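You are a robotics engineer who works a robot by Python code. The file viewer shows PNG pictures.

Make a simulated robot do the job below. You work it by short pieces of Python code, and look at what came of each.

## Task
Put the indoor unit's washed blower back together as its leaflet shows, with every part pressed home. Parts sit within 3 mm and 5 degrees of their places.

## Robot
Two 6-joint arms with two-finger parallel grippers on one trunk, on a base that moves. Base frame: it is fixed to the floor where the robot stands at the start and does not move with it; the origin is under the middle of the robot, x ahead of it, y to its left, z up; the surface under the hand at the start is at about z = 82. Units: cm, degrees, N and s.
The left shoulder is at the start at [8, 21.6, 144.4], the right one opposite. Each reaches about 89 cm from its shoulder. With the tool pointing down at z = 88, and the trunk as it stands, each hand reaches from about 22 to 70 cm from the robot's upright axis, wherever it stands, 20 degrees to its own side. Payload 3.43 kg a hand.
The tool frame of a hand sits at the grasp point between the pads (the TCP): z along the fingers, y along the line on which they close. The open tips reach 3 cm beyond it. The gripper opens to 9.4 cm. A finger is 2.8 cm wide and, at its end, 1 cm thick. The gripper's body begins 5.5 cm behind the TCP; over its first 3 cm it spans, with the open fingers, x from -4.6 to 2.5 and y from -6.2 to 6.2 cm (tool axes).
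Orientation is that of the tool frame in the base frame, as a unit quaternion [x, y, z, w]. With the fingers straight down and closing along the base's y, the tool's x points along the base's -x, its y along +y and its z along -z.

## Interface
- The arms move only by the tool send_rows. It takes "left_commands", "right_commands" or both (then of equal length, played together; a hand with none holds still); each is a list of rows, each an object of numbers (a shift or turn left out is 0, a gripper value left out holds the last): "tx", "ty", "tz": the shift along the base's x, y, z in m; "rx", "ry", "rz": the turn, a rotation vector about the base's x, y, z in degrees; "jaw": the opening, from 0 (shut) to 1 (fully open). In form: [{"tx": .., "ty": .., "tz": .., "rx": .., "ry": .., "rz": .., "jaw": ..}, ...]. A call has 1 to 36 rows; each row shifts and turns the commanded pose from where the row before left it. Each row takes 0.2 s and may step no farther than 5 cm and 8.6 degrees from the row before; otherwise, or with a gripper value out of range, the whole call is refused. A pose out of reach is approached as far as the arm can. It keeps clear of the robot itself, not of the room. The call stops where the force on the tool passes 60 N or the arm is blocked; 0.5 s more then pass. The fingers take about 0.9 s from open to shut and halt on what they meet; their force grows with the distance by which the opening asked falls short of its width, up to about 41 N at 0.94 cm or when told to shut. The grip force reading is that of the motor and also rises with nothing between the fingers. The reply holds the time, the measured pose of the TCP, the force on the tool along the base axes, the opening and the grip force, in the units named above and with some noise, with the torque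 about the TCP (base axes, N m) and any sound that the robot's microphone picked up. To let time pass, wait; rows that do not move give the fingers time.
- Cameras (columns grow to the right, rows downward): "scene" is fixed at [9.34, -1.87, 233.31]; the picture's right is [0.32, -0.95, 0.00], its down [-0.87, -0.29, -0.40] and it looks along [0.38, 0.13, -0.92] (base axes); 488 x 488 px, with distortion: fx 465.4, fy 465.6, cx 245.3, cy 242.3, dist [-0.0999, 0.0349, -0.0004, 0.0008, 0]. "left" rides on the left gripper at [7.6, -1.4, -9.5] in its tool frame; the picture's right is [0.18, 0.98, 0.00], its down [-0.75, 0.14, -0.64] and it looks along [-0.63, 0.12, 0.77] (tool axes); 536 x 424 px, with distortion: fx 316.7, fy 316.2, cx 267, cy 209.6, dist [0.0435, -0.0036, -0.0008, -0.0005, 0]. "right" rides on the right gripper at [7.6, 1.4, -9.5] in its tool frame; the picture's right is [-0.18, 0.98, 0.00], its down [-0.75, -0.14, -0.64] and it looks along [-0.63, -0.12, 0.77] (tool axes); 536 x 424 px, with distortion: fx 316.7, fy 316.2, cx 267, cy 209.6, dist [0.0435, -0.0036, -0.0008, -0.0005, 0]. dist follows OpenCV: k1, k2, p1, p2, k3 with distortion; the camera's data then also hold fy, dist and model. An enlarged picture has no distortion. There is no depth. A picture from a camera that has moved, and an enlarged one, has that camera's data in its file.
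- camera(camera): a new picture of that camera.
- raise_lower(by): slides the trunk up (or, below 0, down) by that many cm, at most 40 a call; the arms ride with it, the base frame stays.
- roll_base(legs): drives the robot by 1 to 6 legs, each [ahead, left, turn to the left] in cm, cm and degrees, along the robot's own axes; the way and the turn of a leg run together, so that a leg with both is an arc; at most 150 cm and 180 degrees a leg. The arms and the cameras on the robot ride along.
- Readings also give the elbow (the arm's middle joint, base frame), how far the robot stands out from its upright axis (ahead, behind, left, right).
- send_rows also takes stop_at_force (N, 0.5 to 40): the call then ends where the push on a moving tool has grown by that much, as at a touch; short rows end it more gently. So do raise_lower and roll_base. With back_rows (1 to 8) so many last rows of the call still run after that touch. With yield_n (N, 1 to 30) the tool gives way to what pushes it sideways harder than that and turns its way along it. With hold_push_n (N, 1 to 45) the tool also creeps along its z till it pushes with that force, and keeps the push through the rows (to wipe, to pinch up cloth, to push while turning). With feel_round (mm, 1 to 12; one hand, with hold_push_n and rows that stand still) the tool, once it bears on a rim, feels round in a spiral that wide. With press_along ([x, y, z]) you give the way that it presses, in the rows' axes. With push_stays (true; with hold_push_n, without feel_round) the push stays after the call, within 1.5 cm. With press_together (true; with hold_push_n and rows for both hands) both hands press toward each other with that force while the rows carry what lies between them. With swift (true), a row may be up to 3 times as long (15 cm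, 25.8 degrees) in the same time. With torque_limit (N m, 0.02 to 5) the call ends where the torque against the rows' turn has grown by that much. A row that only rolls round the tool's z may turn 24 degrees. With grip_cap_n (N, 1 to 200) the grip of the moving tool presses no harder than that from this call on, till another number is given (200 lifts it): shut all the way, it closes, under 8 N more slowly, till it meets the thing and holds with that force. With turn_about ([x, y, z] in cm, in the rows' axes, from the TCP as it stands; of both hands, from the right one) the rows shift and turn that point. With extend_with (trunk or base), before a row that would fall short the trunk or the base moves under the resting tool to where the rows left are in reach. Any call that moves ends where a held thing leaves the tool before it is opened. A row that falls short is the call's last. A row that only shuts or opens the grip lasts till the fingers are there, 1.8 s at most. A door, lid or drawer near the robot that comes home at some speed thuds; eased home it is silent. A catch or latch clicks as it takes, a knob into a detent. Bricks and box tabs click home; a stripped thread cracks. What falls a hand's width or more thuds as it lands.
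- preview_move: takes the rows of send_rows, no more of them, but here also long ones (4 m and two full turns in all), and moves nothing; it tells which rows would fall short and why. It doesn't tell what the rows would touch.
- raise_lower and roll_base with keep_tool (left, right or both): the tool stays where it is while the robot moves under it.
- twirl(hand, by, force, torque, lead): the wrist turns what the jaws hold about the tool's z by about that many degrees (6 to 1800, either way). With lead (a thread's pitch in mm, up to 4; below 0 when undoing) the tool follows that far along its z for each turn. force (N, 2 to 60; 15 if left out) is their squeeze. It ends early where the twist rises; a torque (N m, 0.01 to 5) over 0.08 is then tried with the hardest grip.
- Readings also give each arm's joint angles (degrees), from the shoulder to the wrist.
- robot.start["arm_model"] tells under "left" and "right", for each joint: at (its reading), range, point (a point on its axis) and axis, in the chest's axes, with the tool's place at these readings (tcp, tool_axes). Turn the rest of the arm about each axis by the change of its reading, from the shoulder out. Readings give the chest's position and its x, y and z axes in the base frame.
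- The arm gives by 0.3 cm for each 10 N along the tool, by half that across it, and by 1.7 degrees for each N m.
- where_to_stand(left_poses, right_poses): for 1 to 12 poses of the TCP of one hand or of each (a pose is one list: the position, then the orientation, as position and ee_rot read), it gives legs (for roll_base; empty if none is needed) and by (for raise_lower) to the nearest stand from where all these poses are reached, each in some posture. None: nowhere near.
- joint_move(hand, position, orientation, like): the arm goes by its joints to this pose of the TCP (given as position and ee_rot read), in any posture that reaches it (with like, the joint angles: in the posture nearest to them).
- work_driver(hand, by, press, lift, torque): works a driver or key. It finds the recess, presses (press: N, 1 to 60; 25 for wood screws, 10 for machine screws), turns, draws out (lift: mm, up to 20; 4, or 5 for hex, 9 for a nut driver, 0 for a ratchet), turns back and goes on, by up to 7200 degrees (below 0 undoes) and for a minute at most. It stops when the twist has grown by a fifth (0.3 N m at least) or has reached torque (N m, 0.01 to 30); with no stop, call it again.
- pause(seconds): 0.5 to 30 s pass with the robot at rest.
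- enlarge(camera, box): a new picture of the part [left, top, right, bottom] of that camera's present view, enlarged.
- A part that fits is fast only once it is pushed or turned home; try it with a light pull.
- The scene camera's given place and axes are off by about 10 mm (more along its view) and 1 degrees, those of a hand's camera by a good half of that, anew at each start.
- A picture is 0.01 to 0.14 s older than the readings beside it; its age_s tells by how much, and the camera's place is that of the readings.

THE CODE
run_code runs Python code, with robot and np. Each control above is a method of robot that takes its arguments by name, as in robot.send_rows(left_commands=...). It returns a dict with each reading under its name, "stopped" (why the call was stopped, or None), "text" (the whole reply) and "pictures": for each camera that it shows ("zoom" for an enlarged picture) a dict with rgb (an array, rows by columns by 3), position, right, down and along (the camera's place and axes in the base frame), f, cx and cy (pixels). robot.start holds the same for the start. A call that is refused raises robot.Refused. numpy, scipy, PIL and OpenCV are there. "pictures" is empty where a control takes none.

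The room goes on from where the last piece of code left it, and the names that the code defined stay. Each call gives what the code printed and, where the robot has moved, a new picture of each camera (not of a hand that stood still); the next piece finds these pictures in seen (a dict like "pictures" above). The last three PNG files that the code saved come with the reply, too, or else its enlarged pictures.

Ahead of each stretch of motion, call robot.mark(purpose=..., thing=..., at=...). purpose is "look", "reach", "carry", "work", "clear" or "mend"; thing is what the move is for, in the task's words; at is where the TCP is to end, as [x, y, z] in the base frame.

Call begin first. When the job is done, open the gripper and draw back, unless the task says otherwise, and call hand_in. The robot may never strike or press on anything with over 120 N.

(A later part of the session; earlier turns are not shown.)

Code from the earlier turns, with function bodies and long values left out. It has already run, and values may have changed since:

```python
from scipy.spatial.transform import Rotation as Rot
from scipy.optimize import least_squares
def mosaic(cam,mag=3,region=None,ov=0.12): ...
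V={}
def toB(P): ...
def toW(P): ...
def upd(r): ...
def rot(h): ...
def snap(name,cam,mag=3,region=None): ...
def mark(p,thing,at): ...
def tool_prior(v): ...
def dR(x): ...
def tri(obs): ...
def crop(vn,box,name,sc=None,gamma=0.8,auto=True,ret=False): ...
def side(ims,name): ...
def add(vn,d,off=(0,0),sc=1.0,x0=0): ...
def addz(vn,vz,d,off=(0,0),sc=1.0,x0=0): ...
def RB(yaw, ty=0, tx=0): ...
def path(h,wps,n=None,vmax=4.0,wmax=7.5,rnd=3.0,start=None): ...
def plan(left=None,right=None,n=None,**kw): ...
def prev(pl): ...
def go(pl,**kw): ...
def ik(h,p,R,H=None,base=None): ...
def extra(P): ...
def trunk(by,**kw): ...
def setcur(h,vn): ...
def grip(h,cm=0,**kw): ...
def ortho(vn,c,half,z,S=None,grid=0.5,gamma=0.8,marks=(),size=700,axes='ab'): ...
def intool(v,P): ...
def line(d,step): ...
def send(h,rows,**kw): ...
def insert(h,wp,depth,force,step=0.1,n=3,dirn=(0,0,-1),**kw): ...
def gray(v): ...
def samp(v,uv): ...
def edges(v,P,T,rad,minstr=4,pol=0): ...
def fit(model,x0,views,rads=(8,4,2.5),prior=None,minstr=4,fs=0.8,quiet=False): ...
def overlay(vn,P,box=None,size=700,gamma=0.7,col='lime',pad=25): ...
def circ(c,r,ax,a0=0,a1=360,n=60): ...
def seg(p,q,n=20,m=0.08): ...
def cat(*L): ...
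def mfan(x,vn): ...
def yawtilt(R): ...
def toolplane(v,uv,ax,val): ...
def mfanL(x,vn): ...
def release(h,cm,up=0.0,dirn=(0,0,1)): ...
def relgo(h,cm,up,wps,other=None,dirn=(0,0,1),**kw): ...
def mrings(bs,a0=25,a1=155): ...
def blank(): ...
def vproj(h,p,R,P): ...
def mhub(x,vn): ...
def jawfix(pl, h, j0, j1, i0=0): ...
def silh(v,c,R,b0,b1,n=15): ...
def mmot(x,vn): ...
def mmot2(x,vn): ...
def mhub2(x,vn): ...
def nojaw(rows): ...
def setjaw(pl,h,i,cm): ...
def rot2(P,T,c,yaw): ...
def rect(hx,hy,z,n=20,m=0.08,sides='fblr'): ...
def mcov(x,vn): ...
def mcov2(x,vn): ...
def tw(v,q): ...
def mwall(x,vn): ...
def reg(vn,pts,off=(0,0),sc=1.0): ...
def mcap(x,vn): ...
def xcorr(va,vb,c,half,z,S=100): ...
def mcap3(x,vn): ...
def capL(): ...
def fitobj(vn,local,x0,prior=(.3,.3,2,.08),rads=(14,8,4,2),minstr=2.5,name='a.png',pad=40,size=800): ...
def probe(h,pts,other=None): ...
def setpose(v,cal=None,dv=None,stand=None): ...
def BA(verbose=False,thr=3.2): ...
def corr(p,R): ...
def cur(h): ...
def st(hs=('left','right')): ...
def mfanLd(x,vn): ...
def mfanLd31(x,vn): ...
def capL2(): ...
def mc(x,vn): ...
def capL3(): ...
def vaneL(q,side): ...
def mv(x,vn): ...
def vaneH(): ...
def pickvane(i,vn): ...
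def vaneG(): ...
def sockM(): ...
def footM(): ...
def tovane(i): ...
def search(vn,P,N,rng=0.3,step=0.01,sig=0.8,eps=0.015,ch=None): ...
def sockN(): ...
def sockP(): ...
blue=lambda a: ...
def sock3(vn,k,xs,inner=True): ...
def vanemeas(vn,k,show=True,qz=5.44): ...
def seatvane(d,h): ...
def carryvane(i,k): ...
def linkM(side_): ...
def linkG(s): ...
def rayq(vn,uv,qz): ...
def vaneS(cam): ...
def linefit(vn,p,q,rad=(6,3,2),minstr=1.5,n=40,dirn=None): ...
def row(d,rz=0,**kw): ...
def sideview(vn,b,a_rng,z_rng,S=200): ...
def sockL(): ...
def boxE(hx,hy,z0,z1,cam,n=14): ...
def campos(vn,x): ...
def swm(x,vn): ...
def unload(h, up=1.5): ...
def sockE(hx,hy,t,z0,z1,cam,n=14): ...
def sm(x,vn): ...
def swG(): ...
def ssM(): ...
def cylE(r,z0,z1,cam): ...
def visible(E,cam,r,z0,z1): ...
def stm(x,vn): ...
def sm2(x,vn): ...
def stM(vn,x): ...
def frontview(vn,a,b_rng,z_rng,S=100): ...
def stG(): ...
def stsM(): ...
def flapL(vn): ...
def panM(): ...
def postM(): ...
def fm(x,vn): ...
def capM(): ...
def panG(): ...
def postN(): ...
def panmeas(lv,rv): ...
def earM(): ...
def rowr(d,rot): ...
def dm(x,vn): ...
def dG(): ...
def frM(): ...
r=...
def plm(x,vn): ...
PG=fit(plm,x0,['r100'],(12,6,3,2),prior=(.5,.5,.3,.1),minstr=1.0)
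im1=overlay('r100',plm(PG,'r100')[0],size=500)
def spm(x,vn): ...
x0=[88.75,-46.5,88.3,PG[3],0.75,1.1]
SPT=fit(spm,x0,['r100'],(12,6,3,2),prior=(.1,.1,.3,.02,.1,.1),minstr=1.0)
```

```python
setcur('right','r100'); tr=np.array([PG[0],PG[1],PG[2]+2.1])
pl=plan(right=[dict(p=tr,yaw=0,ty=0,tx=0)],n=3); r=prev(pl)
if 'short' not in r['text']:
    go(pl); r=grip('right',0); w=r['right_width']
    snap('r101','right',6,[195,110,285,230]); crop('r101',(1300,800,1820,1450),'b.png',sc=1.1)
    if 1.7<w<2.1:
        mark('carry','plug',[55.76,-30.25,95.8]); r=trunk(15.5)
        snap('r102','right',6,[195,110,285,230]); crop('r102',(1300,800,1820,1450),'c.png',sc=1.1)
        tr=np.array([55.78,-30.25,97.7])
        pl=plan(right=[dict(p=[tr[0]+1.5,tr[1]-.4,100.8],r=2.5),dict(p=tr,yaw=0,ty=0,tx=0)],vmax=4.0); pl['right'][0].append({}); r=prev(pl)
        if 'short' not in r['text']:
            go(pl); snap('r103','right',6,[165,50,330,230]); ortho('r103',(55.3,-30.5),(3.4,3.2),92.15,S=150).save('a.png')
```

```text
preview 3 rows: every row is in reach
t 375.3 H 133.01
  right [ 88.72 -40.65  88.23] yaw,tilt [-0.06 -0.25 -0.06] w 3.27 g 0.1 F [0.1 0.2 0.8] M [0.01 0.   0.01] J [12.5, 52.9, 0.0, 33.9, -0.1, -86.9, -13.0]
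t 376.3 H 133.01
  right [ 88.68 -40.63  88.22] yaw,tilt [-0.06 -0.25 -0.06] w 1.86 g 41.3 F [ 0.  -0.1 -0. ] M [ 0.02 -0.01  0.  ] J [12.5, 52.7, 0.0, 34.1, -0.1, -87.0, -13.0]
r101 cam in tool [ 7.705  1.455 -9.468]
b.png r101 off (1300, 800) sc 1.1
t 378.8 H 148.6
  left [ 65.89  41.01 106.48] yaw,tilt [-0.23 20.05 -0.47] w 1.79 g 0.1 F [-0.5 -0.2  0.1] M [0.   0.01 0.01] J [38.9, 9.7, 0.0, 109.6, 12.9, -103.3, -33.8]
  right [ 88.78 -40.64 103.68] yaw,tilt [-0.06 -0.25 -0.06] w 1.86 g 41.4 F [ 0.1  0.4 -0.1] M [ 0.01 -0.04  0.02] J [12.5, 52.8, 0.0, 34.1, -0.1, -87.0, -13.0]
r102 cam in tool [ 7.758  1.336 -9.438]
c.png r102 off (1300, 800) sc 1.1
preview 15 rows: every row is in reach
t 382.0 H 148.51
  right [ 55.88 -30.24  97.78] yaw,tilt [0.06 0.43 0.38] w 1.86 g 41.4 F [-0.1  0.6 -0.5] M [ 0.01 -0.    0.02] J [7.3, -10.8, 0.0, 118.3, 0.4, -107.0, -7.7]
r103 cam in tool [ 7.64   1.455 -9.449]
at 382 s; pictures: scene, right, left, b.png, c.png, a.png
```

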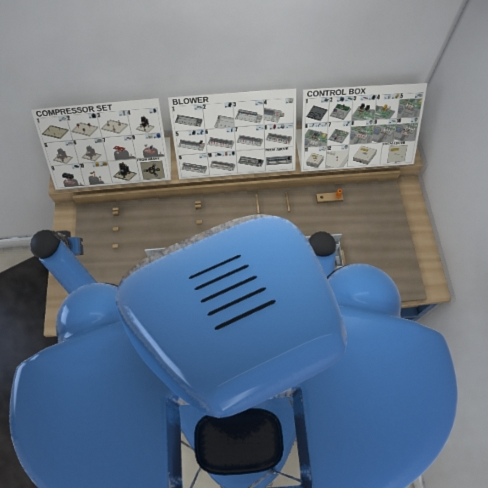

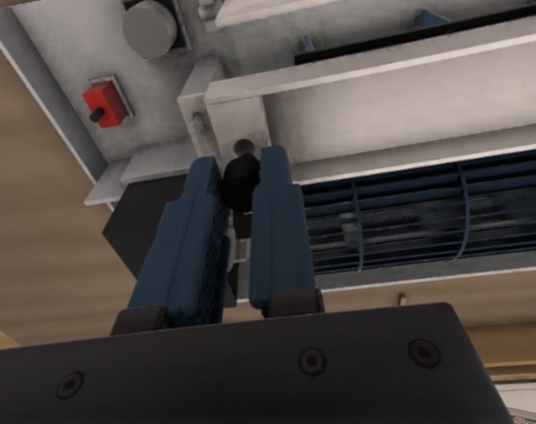

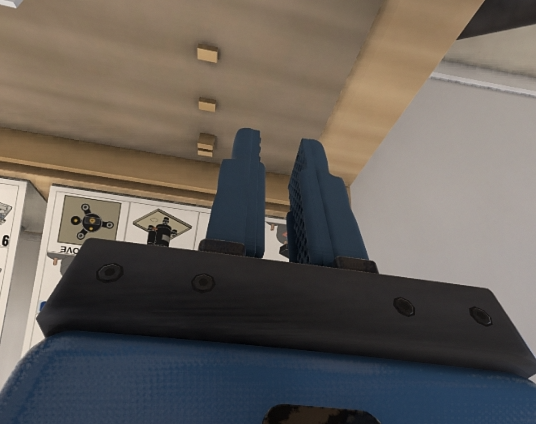

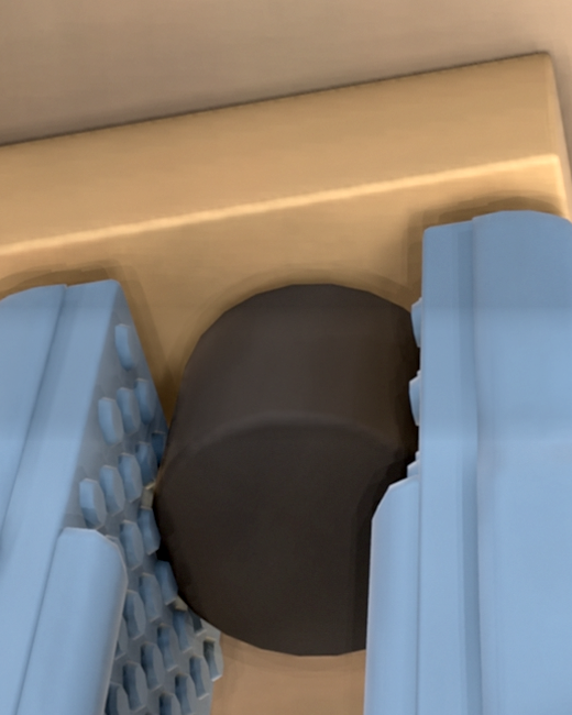

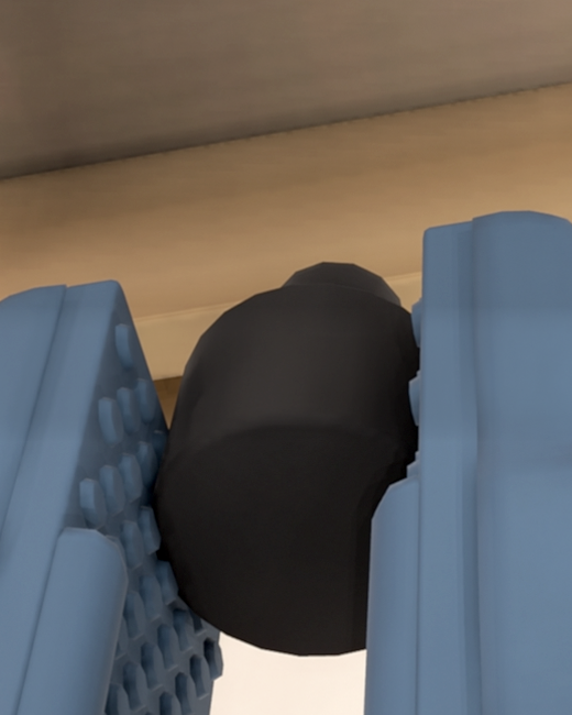

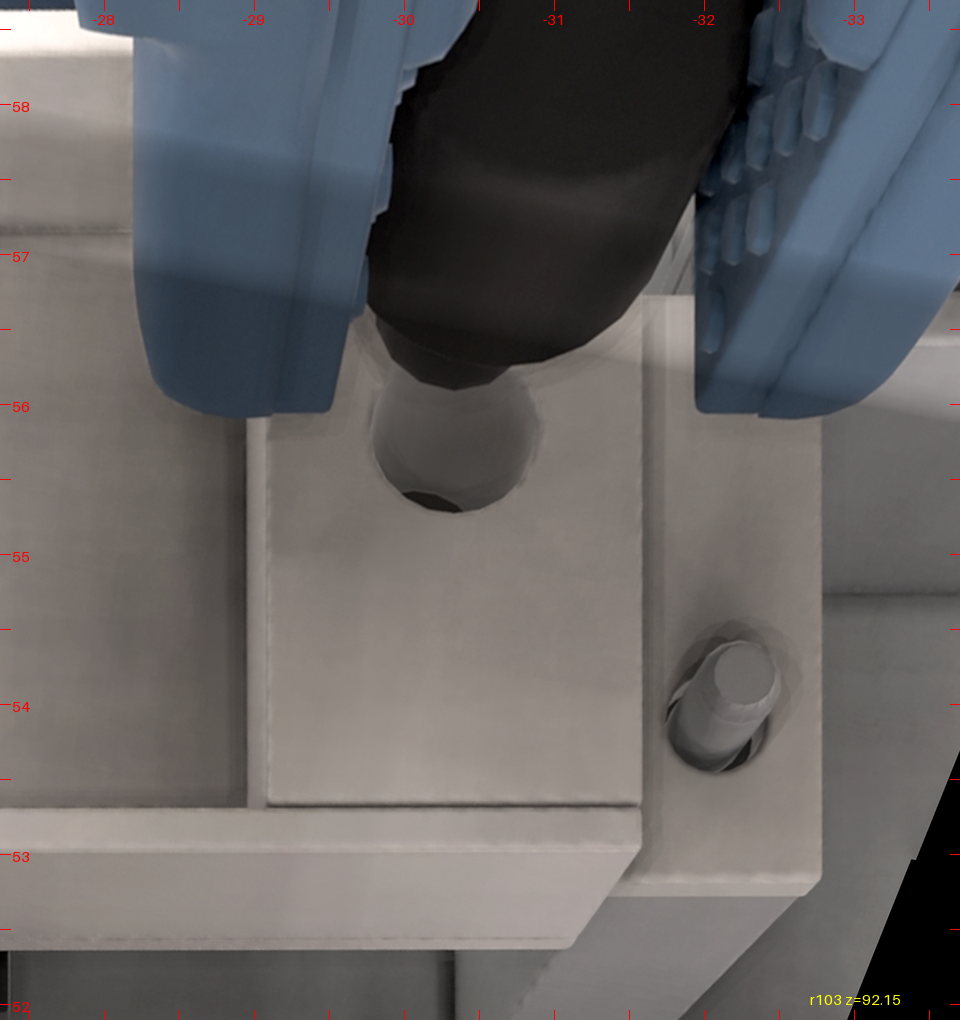

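```python
import inspect, gc
print(len(V), list(V.keys())[-12:])
for k in list(V.keys())[:-6]:
    del V[k]
gc.collect()
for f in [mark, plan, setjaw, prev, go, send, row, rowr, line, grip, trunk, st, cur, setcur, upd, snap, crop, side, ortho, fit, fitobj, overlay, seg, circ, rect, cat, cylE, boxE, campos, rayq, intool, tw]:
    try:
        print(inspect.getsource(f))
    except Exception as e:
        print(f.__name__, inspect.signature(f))
st()
```

```text
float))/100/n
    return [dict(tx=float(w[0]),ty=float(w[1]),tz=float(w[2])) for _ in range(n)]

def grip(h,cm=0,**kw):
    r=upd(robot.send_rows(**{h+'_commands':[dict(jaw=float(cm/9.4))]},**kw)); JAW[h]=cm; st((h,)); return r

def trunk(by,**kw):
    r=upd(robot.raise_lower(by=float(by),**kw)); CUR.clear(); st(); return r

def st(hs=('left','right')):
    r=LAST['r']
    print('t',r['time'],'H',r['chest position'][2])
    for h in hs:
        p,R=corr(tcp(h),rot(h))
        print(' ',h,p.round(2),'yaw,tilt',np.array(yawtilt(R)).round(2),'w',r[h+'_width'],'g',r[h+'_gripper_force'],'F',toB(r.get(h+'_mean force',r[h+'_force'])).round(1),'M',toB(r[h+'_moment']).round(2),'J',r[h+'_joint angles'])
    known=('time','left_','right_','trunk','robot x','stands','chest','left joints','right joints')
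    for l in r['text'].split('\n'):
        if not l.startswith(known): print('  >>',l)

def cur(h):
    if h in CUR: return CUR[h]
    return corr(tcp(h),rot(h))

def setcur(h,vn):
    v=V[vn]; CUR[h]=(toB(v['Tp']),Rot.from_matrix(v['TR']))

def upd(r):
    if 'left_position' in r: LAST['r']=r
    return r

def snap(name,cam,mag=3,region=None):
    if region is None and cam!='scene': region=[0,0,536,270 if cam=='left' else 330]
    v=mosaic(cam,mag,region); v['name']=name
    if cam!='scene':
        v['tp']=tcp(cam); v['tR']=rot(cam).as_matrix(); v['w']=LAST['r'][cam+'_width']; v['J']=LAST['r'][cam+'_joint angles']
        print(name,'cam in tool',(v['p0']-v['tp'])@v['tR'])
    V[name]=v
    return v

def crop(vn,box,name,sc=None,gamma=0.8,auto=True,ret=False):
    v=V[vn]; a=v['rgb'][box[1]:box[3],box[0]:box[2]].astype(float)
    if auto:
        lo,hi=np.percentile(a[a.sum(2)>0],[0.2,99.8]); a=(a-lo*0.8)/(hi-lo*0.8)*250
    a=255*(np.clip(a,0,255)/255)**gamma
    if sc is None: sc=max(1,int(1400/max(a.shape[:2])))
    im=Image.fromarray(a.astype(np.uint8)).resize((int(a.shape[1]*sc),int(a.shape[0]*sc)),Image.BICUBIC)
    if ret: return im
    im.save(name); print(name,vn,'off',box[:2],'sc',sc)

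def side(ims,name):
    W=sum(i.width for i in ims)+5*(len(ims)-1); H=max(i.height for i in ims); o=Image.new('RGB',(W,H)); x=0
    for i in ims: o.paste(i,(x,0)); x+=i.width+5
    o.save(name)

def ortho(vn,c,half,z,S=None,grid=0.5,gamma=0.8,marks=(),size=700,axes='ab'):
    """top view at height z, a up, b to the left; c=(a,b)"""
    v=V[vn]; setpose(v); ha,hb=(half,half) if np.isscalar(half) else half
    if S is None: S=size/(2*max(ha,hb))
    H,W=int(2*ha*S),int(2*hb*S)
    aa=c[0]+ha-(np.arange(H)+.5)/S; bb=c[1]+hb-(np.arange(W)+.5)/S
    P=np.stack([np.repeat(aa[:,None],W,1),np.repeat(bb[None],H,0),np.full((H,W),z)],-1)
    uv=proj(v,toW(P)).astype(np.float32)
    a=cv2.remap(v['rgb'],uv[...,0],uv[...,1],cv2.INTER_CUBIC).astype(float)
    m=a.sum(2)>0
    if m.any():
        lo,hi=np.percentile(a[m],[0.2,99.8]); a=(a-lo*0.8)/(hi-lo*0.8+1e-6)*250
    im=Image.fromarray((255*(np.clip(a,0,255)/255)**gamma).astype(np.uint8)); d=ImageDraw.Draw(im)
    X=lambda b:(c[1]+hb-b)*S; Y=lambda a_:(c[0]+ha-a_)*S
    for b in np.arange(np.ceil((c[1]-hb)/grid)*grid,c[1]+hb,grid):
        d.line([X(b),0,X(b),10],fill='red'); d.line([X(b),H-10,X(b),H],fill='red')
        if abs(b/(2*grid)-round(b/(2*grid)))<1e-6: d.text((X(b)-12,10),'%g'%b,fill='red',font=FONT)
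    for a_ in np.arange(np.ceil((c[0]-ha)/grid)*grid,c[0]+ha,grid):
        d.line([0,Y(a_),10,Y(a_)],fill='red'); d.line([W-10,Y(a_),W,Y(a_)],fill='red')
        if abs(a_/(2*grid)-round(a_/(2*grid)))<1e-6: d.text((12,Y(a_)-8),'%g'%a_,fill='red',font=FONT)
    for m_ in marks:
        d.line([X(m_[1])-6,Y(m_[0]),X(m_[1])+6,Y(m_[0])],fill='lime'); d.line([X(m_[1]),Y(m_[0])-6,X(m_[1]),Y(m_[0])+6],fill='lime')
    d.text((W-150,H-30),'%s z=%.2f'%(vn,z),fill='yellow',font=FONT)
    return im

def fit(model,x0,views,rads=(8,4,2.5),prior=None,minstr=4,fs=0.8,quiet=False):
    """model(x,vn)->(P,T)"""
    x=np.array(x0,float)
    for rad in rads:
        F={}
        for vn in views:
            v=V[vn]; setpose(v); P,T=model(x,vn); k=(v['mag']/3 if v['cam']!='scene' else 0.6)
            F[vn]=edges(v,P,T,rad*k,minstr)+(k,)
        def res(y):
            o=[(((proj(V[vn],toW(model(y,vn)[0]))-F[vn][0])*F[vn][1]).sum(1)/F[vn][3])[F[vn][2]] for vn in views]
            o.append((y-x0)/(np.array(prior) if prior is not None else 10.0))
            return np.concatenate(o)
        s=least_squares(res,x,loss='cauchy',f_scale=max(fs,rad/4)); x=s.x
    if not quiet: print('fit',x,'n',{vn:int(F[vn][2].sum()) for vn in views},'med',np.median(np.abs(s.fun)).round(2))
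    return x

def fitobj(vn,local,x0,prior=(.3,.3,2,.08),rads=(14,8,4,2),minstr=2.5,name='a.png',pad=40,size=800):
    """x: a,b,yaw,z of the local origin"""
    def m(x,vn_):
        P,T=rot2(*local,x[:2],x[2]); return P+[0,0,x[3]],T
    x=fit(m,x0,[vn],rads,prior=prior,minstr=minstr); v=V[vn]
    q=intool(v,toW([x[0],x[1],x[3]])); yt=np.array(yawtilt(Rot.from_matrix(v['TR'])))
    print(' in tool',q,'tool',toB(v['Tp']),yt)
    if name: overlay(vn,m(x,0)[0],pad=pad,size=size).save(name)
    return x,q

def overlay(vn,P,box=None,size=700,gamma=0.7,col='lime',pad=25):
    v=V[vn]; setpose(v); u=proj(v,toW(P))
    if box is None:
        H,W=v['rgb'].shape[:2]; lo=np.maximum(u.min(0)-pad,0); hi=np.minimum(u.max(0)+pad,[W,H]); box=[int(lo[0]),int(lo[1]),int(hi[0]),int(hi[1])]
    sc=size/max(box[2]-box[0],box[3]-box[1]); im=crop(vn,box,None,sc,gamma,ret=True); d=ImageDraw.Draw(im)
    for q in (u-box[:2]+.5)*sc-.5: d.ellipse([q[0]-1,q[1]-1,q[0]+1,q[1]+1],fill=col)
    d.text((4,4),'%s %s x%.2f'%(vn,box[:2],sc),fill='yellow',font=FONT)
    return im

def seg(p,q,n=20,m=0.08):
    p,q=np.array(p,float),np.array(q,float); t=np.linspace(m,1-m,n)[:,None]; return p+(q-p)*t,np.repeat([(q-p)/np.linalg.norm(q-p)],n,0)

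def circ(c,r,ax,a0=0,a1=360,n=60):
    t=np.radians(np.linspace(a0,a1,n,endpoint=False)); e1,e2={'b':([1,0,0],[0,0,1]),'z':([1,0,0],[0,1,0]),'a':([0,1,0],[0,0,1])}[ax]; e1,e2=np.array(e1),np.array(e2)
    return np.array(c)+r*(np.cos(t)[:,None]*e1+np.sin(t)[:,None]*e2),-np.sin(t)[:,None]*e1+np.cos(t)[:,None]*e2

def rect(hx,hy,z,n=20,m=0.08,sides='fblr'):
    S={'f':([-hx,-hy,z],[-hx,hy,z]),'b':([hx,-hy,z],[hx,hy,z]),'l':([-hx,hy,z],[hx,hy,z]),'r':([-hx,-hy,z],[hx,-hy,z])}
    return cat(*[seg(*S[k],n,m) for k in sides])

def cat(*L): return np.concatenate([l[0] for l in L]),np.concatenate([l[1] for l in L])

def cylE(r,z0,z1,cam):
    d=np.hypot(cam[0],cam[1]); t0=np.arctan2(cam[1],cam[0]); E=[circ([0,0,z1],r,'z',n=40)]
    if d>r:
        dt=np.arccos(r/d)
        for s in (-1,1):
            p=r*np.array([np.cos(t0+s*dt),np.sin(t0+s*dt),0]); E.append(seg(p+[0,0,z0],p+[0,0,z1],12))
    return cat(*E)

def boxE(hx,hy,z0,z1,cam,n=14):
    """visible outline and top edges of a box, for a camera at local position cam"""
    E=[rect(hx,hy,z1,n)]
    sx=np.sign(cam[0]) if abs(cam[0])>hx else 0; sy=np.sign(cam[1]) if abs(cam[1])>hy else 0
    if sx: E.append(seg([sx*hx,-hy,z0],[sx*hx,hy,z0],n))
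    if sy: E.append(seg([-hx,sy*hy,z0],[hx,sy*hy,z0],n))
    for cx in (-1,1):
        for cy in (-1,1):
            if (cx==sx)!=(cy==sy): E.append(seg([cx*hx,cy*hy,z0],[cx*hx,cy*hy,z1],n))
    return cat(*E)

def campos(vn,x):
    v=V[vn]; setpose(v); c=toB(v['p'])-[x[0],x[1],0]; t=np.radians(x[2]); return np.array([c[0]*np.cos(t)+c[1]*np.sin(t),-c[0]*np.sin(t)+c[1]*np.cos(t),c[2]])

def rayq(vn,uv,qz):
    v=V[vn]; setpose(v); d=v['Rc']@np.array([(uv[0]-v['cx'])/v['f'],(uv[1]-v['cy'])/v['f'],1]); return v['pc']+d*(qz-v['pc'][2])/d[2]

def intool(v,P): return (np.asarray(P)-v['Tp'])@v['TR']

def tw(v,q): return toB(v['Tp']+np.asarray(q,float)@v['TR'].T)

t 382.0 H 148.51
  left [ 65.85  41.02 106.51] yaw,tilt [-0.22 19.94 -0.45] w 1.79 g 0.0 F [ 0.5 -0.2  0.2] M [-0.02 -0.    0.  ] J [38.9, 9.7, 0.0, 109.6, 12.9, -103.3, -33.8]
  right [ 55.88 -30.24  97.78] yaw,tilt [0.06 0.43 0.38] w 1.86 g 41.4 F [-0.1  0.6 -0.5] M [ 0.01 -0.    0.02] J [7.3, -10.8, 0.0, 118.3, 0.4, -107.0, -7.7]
at 382 s; pictures: none, as the robot has not moved
```

```python
print(list(V.keys()))
print(PG, SPT)
v=V['r103']; print(v['rgb'].shape)
crop('r103',[0,0,v['rgb'].shape[1],v['rgb'].shape[0]],'a.png',sc=1)
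ortho('r103',(55.3,-30.3),3,92.15).save('b.png')
```

```text
['r99', 'r100', 's12', 'r101', 'r102', 'r103']
[ 88.713 -40.468  86.165  84.664] [ 88.727 -46.494  88.231  84.663   0.801   1.092]
(2784, 3456, 3)
a.png r103 off [0, 0] sc 1
at 382 s; pictures: b.png
```

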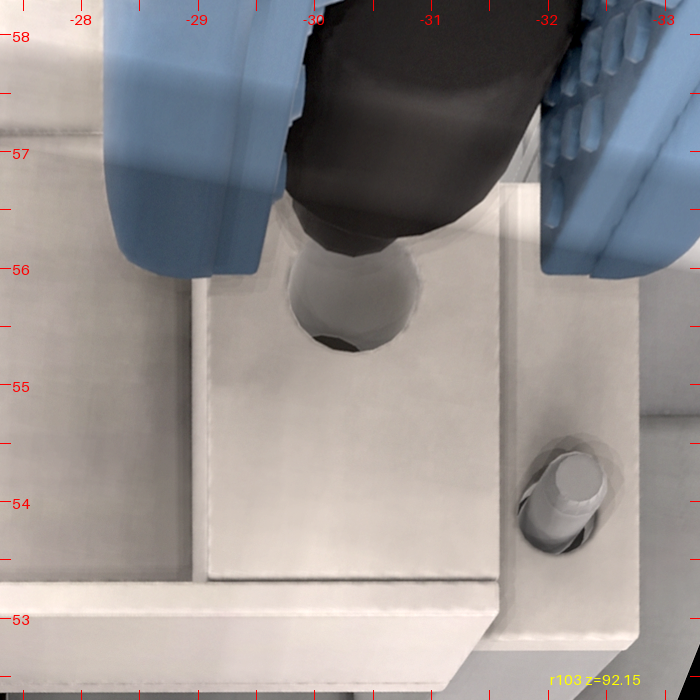

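```python
v=V['r103']; setpose(v)
print('tool',toB(v['Tp']), yawtilt(Rot.from_matrix(v['TR'])), 'cam',toB(v['p']))
def hm(x,vn):
    return circ([x[0],x[1],92.15],x[2],'z',60,300,n=50)
xh=fit(hm,[55.83,-30.34,0.55],['r103'],rads=(6,3,2),prior=[.3,.3,.1],minstr=2)
# plug head underside, in tool frame
def pm(x,vn):
    t=np.radians(np.linspace(-70,70,40))
    q=np.stack([x[0]+x[3]*np.cos(t),x[1]+x[3]*np.sin(t),np.full_like(t,x[2])],1)
    T=np.stack([-np.sin(t),np.cos(t),0*t],1)
    return tw(v,q),toB(T@v['TR'].T)
xp=fit(pm,[0,0,3.58,1.0],['r103'],rads=(8,4,2),prior=[.3,.3,.01,.005],minstr=2)
print('plug underside centre',tw(v,[xp[0],xp[1],xp[2]]))
def sm(x,vn):
    t=np.radians(np.linspace(-45,45,20))
    q=np.stack([xp[0]+x[1]*np.cos(t),xp[1]+x[1]*np.sin(t),np.full_like(t,x[0])],1)
    T=np.stack([-np.sin(t),np.cos(t),0*t],1)
    return tw(v,q),toB(T@v['TR'].T)
xs=fit(sm,[4.8,0.5],['r103'],rads=(10,4,2),prior=[.5,.02],minstr=2)
print('stem tip',tw(v,[xp[0],xp[1],xs[0]]))
overlay('r103',np.concatenate([hm(xh,0)[0],pm(xp,0)[0],sm(xs,0)[0]]),pad=80,size=900).save('a.png')
```

```text
tool [ 55.871 -30.233  97.773] (0.11318241144795345, 0.44631680326602974, 0.2980466522485827) cam [ 47.987 -27.929 106.446]
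fit [ 55.834 -30.332   0.553] n {'r103': 49} med 0.16
fit [-0.074  0.094  3.58   1.001] n {'r103': 24} med 0.69
plug underside centre [ 55.973 -30.12   94.194]
fit [4.392 0.564] n {'r103': 20} med 0.5
stem tip [ 55.979 -30.116  93.382]
at 382 s; pictures: a.png
```

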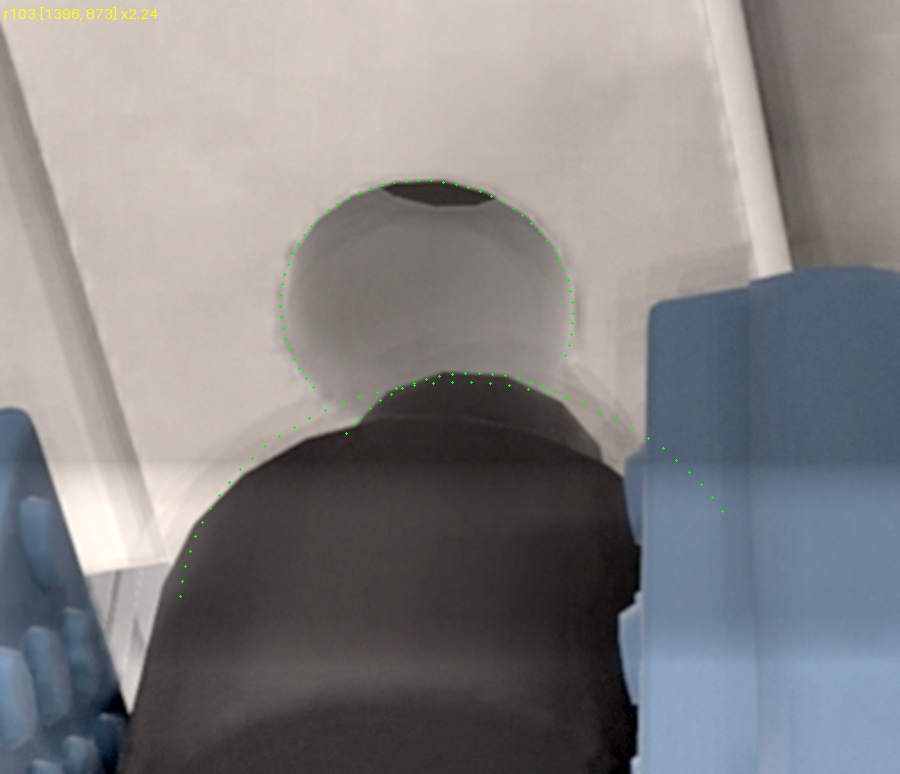

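```python
crop('r103',[1380,960,1800,1500],'a.png',sc=2,gamma=0.45)
pts=np.array([[200,522],[240,480],[290,445],[350,425],[420,418],[480,420],[540,437],[600,462]])/2.24+[1396,873]
Q=np.array([rayq('r103',p,3.58) for p in pts]); print(Q.round(2))
s=least_squares(lambda c:np.hypot(Q[:,0]-c[0],Q[:,1]-c[1])-1.0,[0,0]); print(s.x,s.fun.round(2))
pts2=np.array([[360,422],[390,392],[445,373],[505,376],[560,402],[598,445]])/2.24+[1396,873]
for qz in (4.4,4.6,4.8,5.0,5.2):
    Q2=np.array([rayq('r103',p,qz) for p in pts2]); s2=least_squares(lambda c:np.hypot(Q2[:,0]-c[0],Q2[:,1]-c[1])-c[2],[0,0,.5]); print(qz,s2.x,s2.fun.round(3))
```

```text
a.png r103 off [1380, 960] sc 2
[[ 0.54 -0.7   3.58]
 [ 0.67 -0.53  3.58]
 [ 0.77 -0.33  3.58]
 [ 0.81 -0.12  3.58]
 [ 0.8   0.12  3.58]
 [ 0.75  0.31  3.58]
 [ 0.65  0.49  3.58]
 [ 0.52  0.67  3.58]]
[-0.19  -0.029] [-0.01 -0.    0.01  0.01 -0.    0.   -0.01 -0.  ]
4.4 [0.004 0.09  0.485] [-0.003  0.005  0.001 -0.001 -0.003  0.002]
4.6 [-0.115  0.055  0.492] [-0.004  0.005  0.001 -0.001 -0.003  0.002]
4.8 [-0.234  0.02   0.499] [-0.004  0.005  0.001 -0.001 -0.003  0.002]
5.0 [-0.353 -0.014  0.507] [-0.004  0.005  0.001 -0.001 -0.003  0.002]
5.2 [-0.472 -0.049  0.514] [-0.004  0.005  0.001 -0.001 -0.003  0.002]
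at 382 s; pictures: a.png
```

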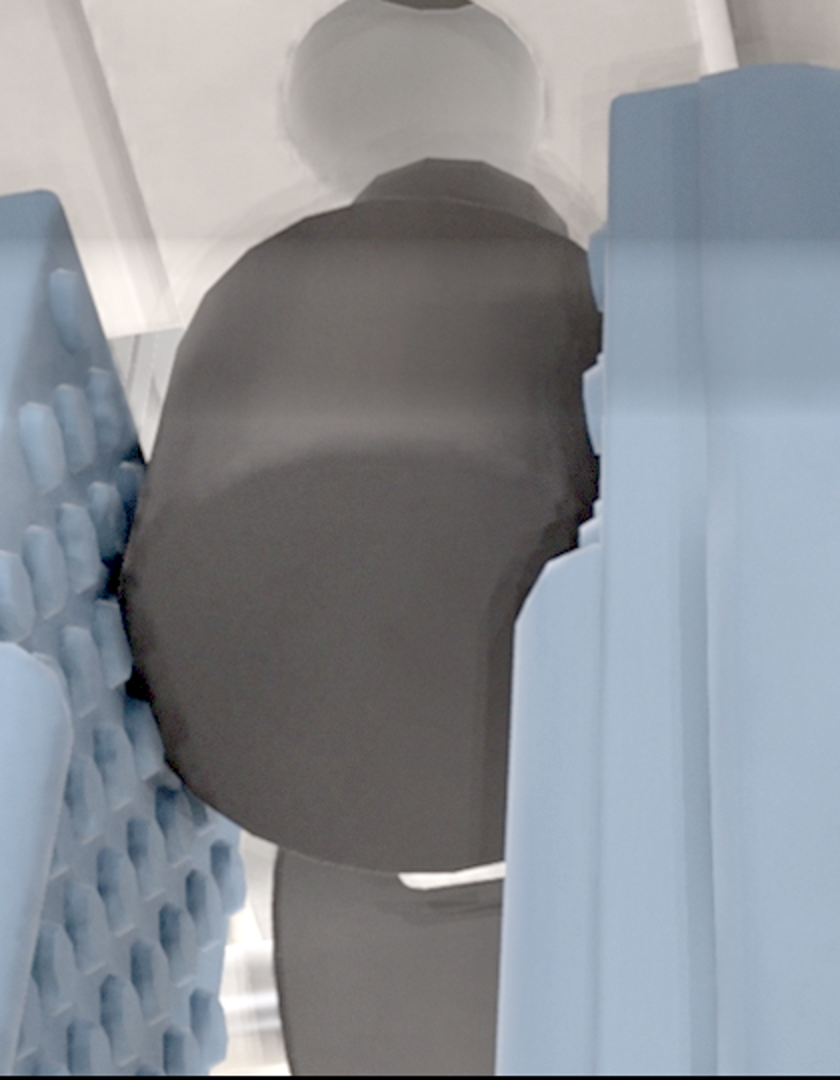

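```python
for k in ['r99','r100','r101','r102','r103']:
    v=V[k]; setpose(v); print(k,v['rgb'].shape,toB(v['Tp']).round(2),np.round(yawtilt(Rot.from_matrix(v['TR'])),2),v['w'],intool(v,toW([PG[0],PG[1],PG[2]])).round(2),intool(v,toW([PG[0],PG[1],PG[3]])).round(2))
ims=[crop(k,[1380,960,1800,1500],None,sc=1.2,gamma=0.45,ret=True) for k in ['r101','r102','r103']]
side(ims,'a.png')
```

```text
r99 (2320, 2880, 3) [55.85 -6.44 96.14] [89.77  0.54 -0.26] 2.28 [ 33.85 -32.9   10.44] [ 33.84 -32.88  11.94]
r100 (1856, 2304, 3) [ 88.91 -40.53  90.67] [ 0.05 -0.1  -0.07] 3.27 [0.19 0.07 4.51] [0.19 0.07 6.01]
r101 (2784, 3456, 3) [ 88.66 -40.63  88.22] [ 0.01 -0.15 -0.13] 1.86 [-0.06  0.16  2.05] [-0.06  0.17  3.55]
r102 (2784, 3456, 3) [ 88.76 -40.65 103.67] [ 0.03 -0.15 -0.04] 1.86 [-0.    0.19 17.51] [-0.01  0.19 19.01]
r103 (2784, 3456, 3) [ 55.87 -30.23  97.77] [0.11 0.45 0.3 ] 1.86 [-32.73 -10.36  11.81] [-32.72 -10.37  13.31]
at 382 s; pictures: a.png
```

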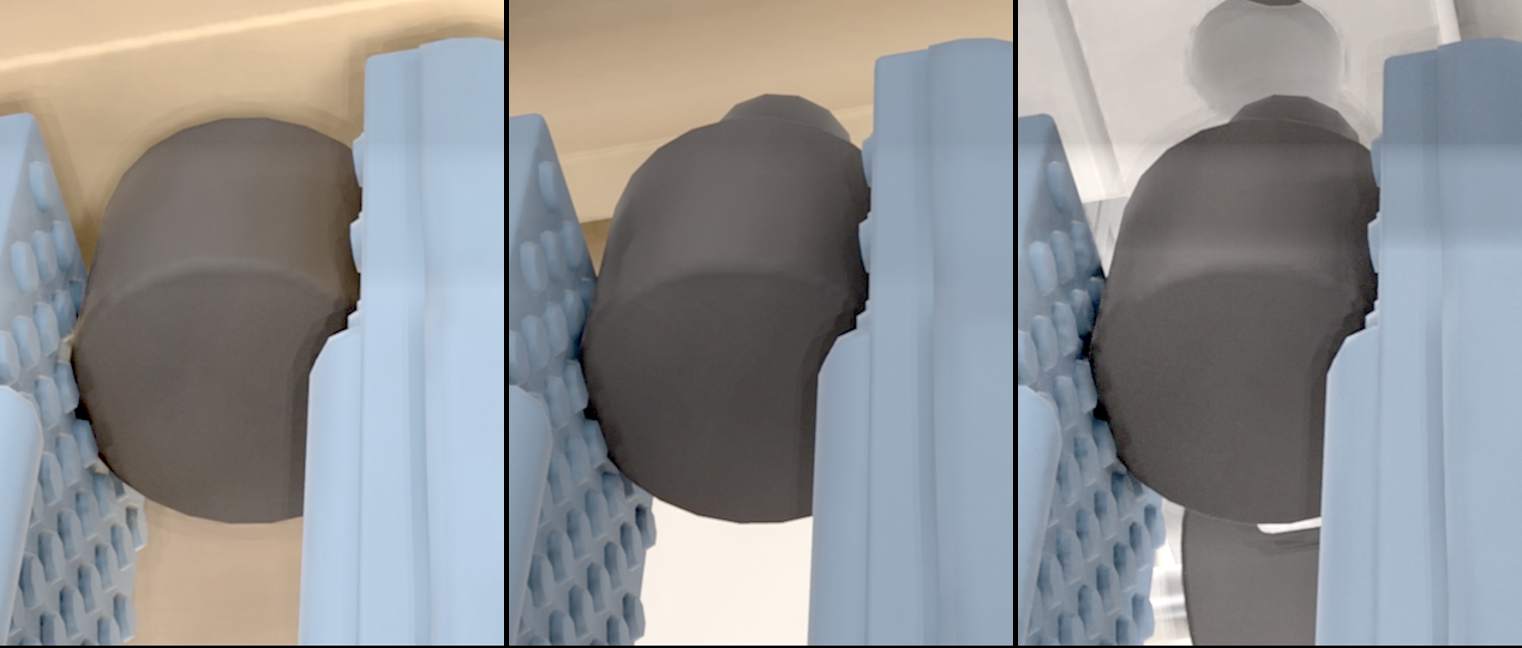

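```python
def plq(x,vn):
    v=V[vn]
    t1=np.radians(np.r_[np.linspace(-75,-25,16),np.linspace(-20,40,14)]); t2=np.radians(np.linspace(160,262,30))
    q=np.concatenate([np.stack([x[0]+x[3]*np.cos(t1),x[1]+x[3]*np.sin(t1),np.full_like(t1,x[2])],1),np.stack([x[0]+x[3]*np.cos(t2),x[1]+x[3]*np.sin(t2),np.full_like(t2,x[2]-x[4])],1)])
    t=np.r_[t1,t2]; T=np.stack([-np.sin(t),np.cos(t),0*t],1)
    return tw(v,q),toB(T@v['TR'].T)
ims=[]
for k in ['r101','r102','r103']:
    setpose(V[k]); xq=fit(plq,[-0.19,-0.03,3.58,0.995,1.5],[k],rads=(2.5,1.5,1),prior=[.3,.3,.3,.001,.001],minstr=2)
    ims.append(overlay(k,plq(xq,k)[0],pad=30,size=500,gamma=0.5))
    print(tw(V[k],xq[:3]),tw(V[k],xq[:3]+[0,0,1.2]))
side(ims,'a.png')
```

```text
fit [-0.1   -0.013  3.457  0.995  1.5  ] n {'r101': 55} med 0.23
[ 88.75  -40.647  84.762] [ 88.747 -40.649  83.562]
fit [-0.124 -0.023  3.487  0.995  1.5  ] n {'r102': 49} med 0.25
[ 88.871 -40.676 100.185] [ 88.868 -40.676  98.985]
fit [-0.139 -0.025  3.502  0.995  1.5  ] n {'r103': 53} med 0.27
[ 56.037 -30.239  94.271] [ 56.046 -30.232  93.071]
at 382 s; pictures: a.png
```

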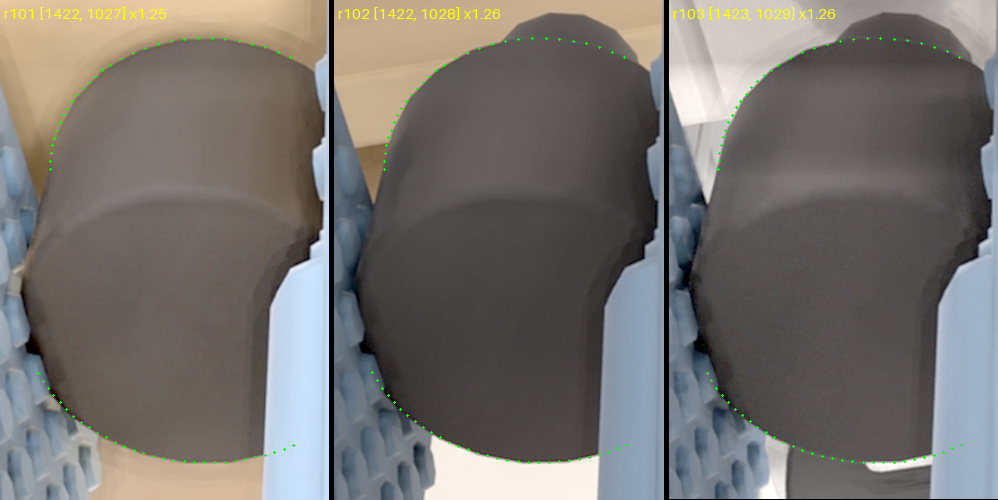

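```python
mark('carry','drain plug',[55.68,-30.34,95.7])
r=send('right',[row([-0.10,-0.05,-0.35]),row([-0.09,-0.05,-0.35]),{}])
snap('r104','right',6,[165,50,330,230]); v=V['r104']; setpose(v)
print('tool',toB(v['Tp']), yawtilt(Rot.from_matrix(v['TR'])))
def hm(x,vn):
    return circ([x[0],x[1],92.15],x[2],'z',105,255,n=50)
xq=fit(plq,[-0.13,-0.02,3.49,0.995,1.5],['r104'],rads=(2.5,1.5,1),prior=[.3,.3,.02,.001,.001],minstr=2)
print('tip',tw(v,xq[:3]+[0,0,1.18]))
crop('r104',[1380,900,1800,1300],'a.png',sc=2,gamma=0.6)
ortho('r104',(55.3,-30.3),3,92.15).save('b.png')
```

```text
t 382.7 H 148.51
  right [ 55.65 -30.35  97.05] yaw,tilt [0.06 0.43 0.38] w 1.86 g 40.8 F [0.2 0.7 1.3] M [ 0.    0.01 -0.01] J [7.7, -11.4, 0.0, 117.4, 0.4, -105.6, -8.0]
r104 cam in tool [ 7.765  1.469 -9.579]
tool [ 55.621 -30.335  97.068] (0.09601534952326818, 0.44171339960446754, 0.3950050666494421)
fit [-0.129 -0.02   3.487  0.995  1.5  ] n {'r104': 52} med 0.22
tip [ 55.787 -30.323  92.402]
a.png r104 off [1380, 900] sc 2
at 383 s; pictures: scene, right, a.png, b.png
```

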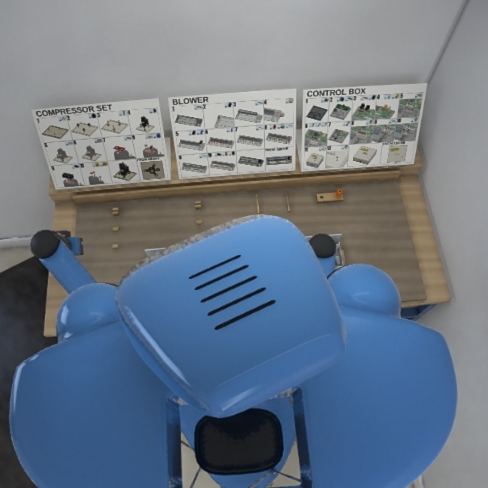

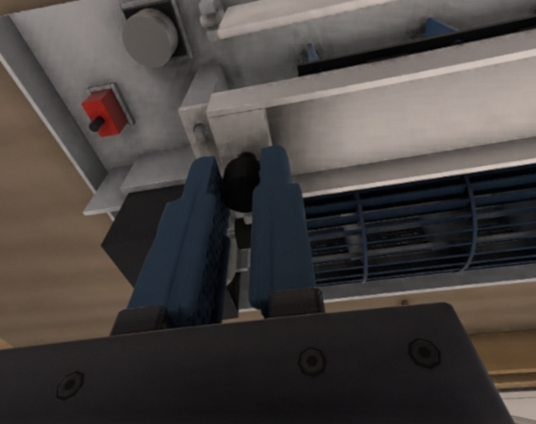

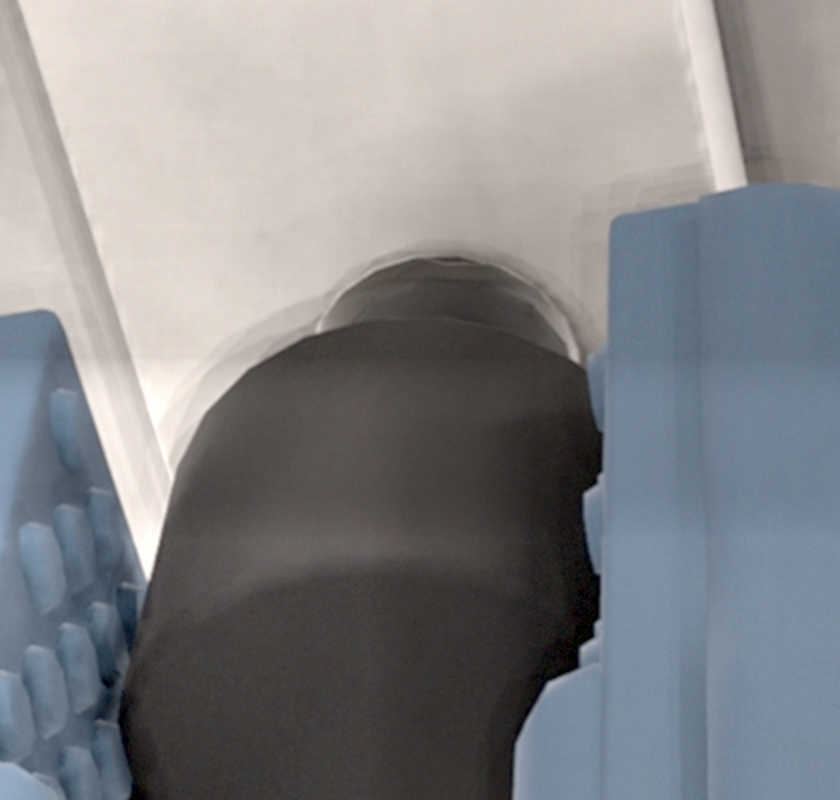

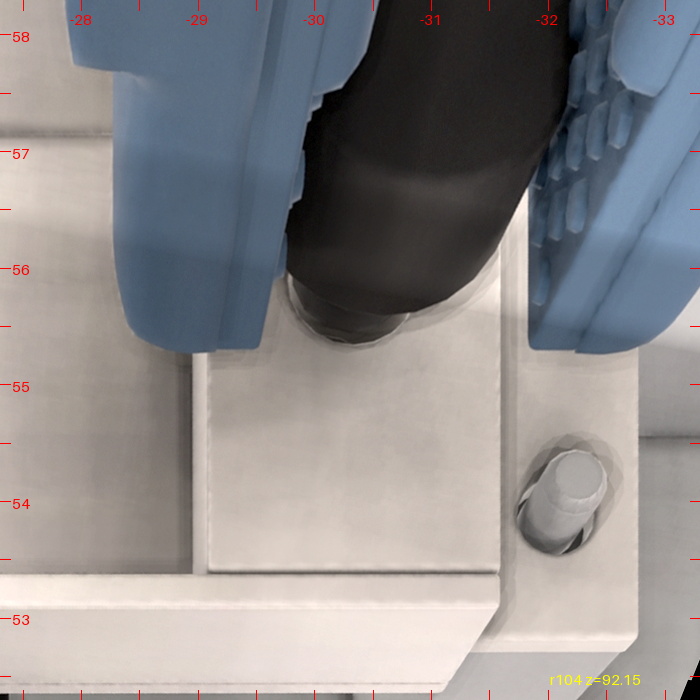

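```python
def panE(x,vn):
    return cat(seg([x[0],-27.5,92.15],[x[0],-31.3,92.15],20),seg([53.6,x[1],92.15],[55.1,x[1],92.15],16),seg([53.6,x[2],92.15],[55.1,x[2],92.15],16),seg([x[3],-29.2,92.15],[x[3],-31.3,92.15],20))
x3=fit(panE,[53.02,-29.08,-31.58,53.33],['r103'],rads=(2,1.2),minstr=1.5)
x4=fit(panE,[53.08,-29.08,-31.58,53.40],['r104'],rads=(2,1.2),minstr=1.5)
print(x4-x3)
v=V['r104']
def sm(x,vn):
    t=np.radians(np.linspace(-25,65,20))
    q=np.stack([xq[0]+x[1]*np.cos(t),xq[1]+x[1]*np.sin(t),np.full_like(t,x[0])],1)
    T=np.stack([-np.sin(t),np.cos(t),0*t],1)
    return tw(V[vn],q),toB(T@V[vn]['TR'].T)
xs=fit(sm,[4.66,0.495],['r102'],rads=(3,1.5),prior=[.5,.001],minstr=2)
print('tip',tw(v,[xq[0],xq[1],xs[0]]))
overlay('r104',np.concatenate([sm(xs,'r104')[0],circ([55.834+(x4-x3)[[0,3]].mean(),-30.332+(x4-x3)[[1,2]].mean(),92.15],0.553,'z')[0]]),pad=40,size=900).save('a.png')
```

```text
fit [ 53.017 -29.081 -31.581  53.313] n {'r103': 71} med 0.06
fit [ 53.078 -29.074 -31.59   53.375] n {'r104': 72} med 0.04
[ 0.062  0.007 -0.008  0.063]
fit [4.664 0.495] n {'r102': 13} med 0.61
tip [ 55.787 -30.323  92.406]
at 383 s; pictures: a.png
```

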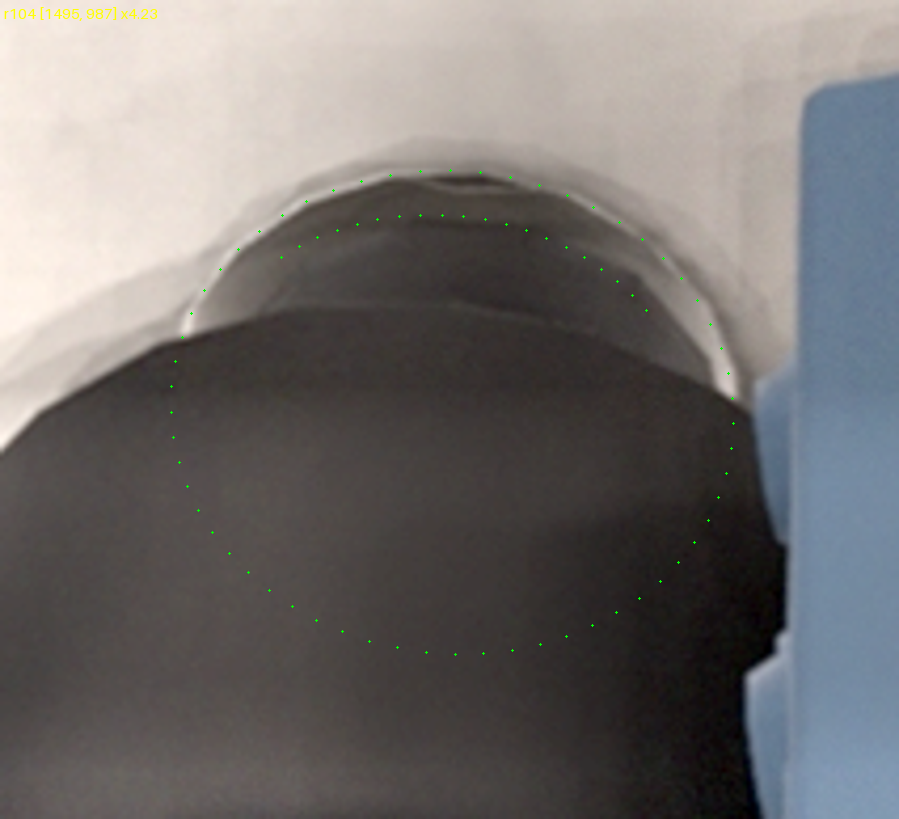

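```python
mark('work','drain plug',[55.72,-30.35,95.65])
r=send('right',[row([0.09,-0.01,-0.1]),row([0,0,-0.25]),row([0,0,-0.3])],stop_at_force=5)
print(r['stopped'])
if r['stopped'] is None:
    r=send('right',[{}]*10,hold_push_n=18,yield_n=1.5)
```

```text
t 383.7 H 148.52
  right [ 55.73 -30.4   96.49] yaw,tilt [0.08 0.66 0.33] w 1.86 g 41.1 F [2.2 0.7 3.6] M [-0.02 -0.07  0.01] J [7.8, -11.5, 0.0, 116.6, 0.4, -104.5, -8.1]
None
t 385.8 H 148.6
  right [ 55.67 -30.26  95.73] yaw,tilt [-0.06  0.61  0.1 ] w 1.83 g 40.9 F [ 1.1  0.5 11.9] M [-0.08  0.05  0.02] J [7.5, -11.5, 0.0, 114.9, 0.2, -102.9, -8.0]
  >> heard: snap
at 386 s; pictures: scene, right
```

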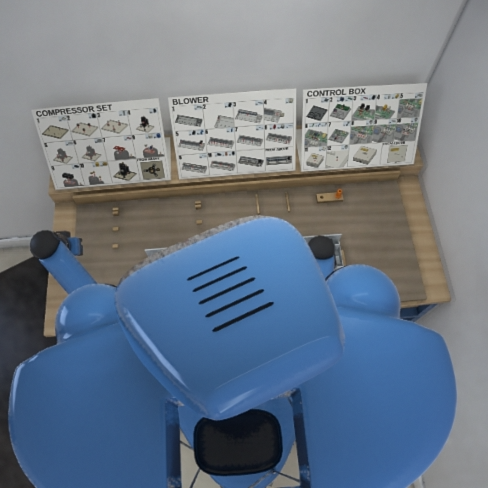

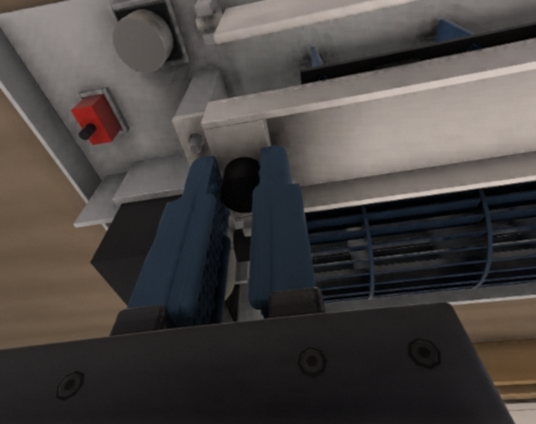

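```python
r=send('right',[{}]*4,hold_push_n=3,yield_n=1.5)
p0,R0=cur('right')
def tst(p,yaw):
    d=np.array(p)-p0
    r=robot.preview_move(right_commands=[row([0,0,3]),row([d[0],d[1],d[2]-3+2],rz=yaw),row([0,0,-2])]); return r['text']
for yaw in (0,30,60,90,-30):
    print(yaw,tst([55.8,17.3,96.3],yaw))
```

```text
t 386.8 H 148.51
  right [ 55.68 -30.27  95.74] yaw,tilt [0.06 0.36 0.04] w 1.83 g 41.4 F [1.6 1.  6.2] M [-0.03 -0.06  0.  ] J [7.5, -11.6, 0.0, 115.1, 0.2, -103.2, -7.9]
0 right hand would fall short: row 2, 3 (row 2: the arm would meet the robot's body; short by 1.5 cm and 0.0 degrees; no clear posture reaches the last pose from here; it does with the base 0.0 cm ahead and 10.0 to the left; it does with the tool turned by [5.0, 14.0, 0.0] degrees about the base axes; with extend_with the robot looks for a place from which the rows are in reach)
30 right hand would fall short: row 2, 3 (row 2: the arm would meet the robot's body; short by 1.5 cm and 1.0 degrees; no clear posture reaches the last pose from here; it does with the base 0.0 cm ahead and 10.0 to the left; it does with the tool turned by [-2.0, 15.0, 0.0] degrees about the base axes; with extend_with the robot looks for a place from which the rows are in reach)
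60 right hand would fall short: row 2, 3 (row 2: the arm would meet the robot's body; short by 1.3 cm and 2.0 degrees; no clear posture reaches the last pose from here; it does with the base 0.0 cm ahead and 10.0 to the left; it does with the tool turned by [1.0, 15.0, 0.0] degrees about the base axes; with extend_with the robot looks for a place from which the rows are in reach)
90 right hand would fall short: row 2, 3 (row 2: the arm would meet the robot's body; short by 1.2 cm and 2.0 degrees; no clear posture reaches the last pose from here; it does with the base 0.0 cm ahead and 10.0 to the left; it does with the tool turned by [5.0, 14.0, 0.0] degrees about the base axes; with extend_with the robot looks for a place from which the rows are in reach)
-30 right hand would fall short: row 2, 3 (row 2: the arm would meet the robot's body; short by 1.6 cm and 1.0 degrees; no clear posture reaches the last pose from here; it does with the base 0.0 cm ahead and 10.0 to the left; it does with the tool turned by [1.0, 15.0, 0.0] degrees about the base axes; with extend_with the robot looks for a place from which the rows are in reach)
at 387 s; pictures: scene
```

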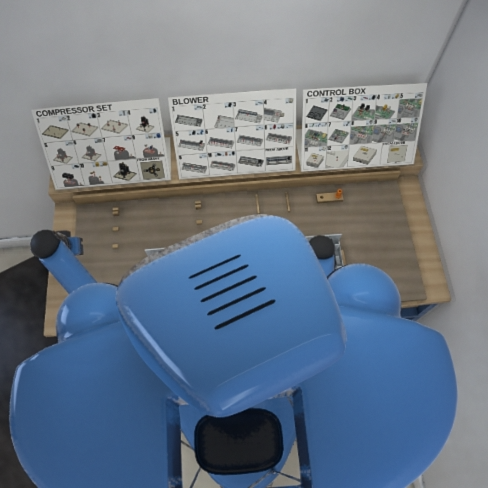

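```python
mark('clear','drain plug',[55.7,-30.3,100])
grip('right',3.0)
snap('r105','right',6,[165,50,330,230])
crop('r105',[1300,900,1900,1500],'a.png',sc=1.5,gamma=0.6)
pl=plan(right=[dict(d=[0,0,4.0],r=1.5),dict(p=[66,-35.5,102.0],yaw=0,ty=0,tx=0,r=6),dict(p=[88.73,-46.52,109.8])],vmax=4.5)
prev(pl)
```

```text
t 387.6 H 148.51
  right [ 55.52 -30.32  95.51] yaw,tilt [0.06 0.25 0.06] w 3.03 g 0.1 F [ 0.9 -0.3  1.1] M [ 0.03 -0.03  0.04] J [7.4, -11.8, 0.0, 115.1, 0.2, -103.0, -7.9]
r105 cam in tool [ 7.667  1.435 -9.602]
a.png r105 off [1300, 900] sc 1.5
preview 14 rows: every row is in reach
at 388 s; pictures: scene, right, a.png
```

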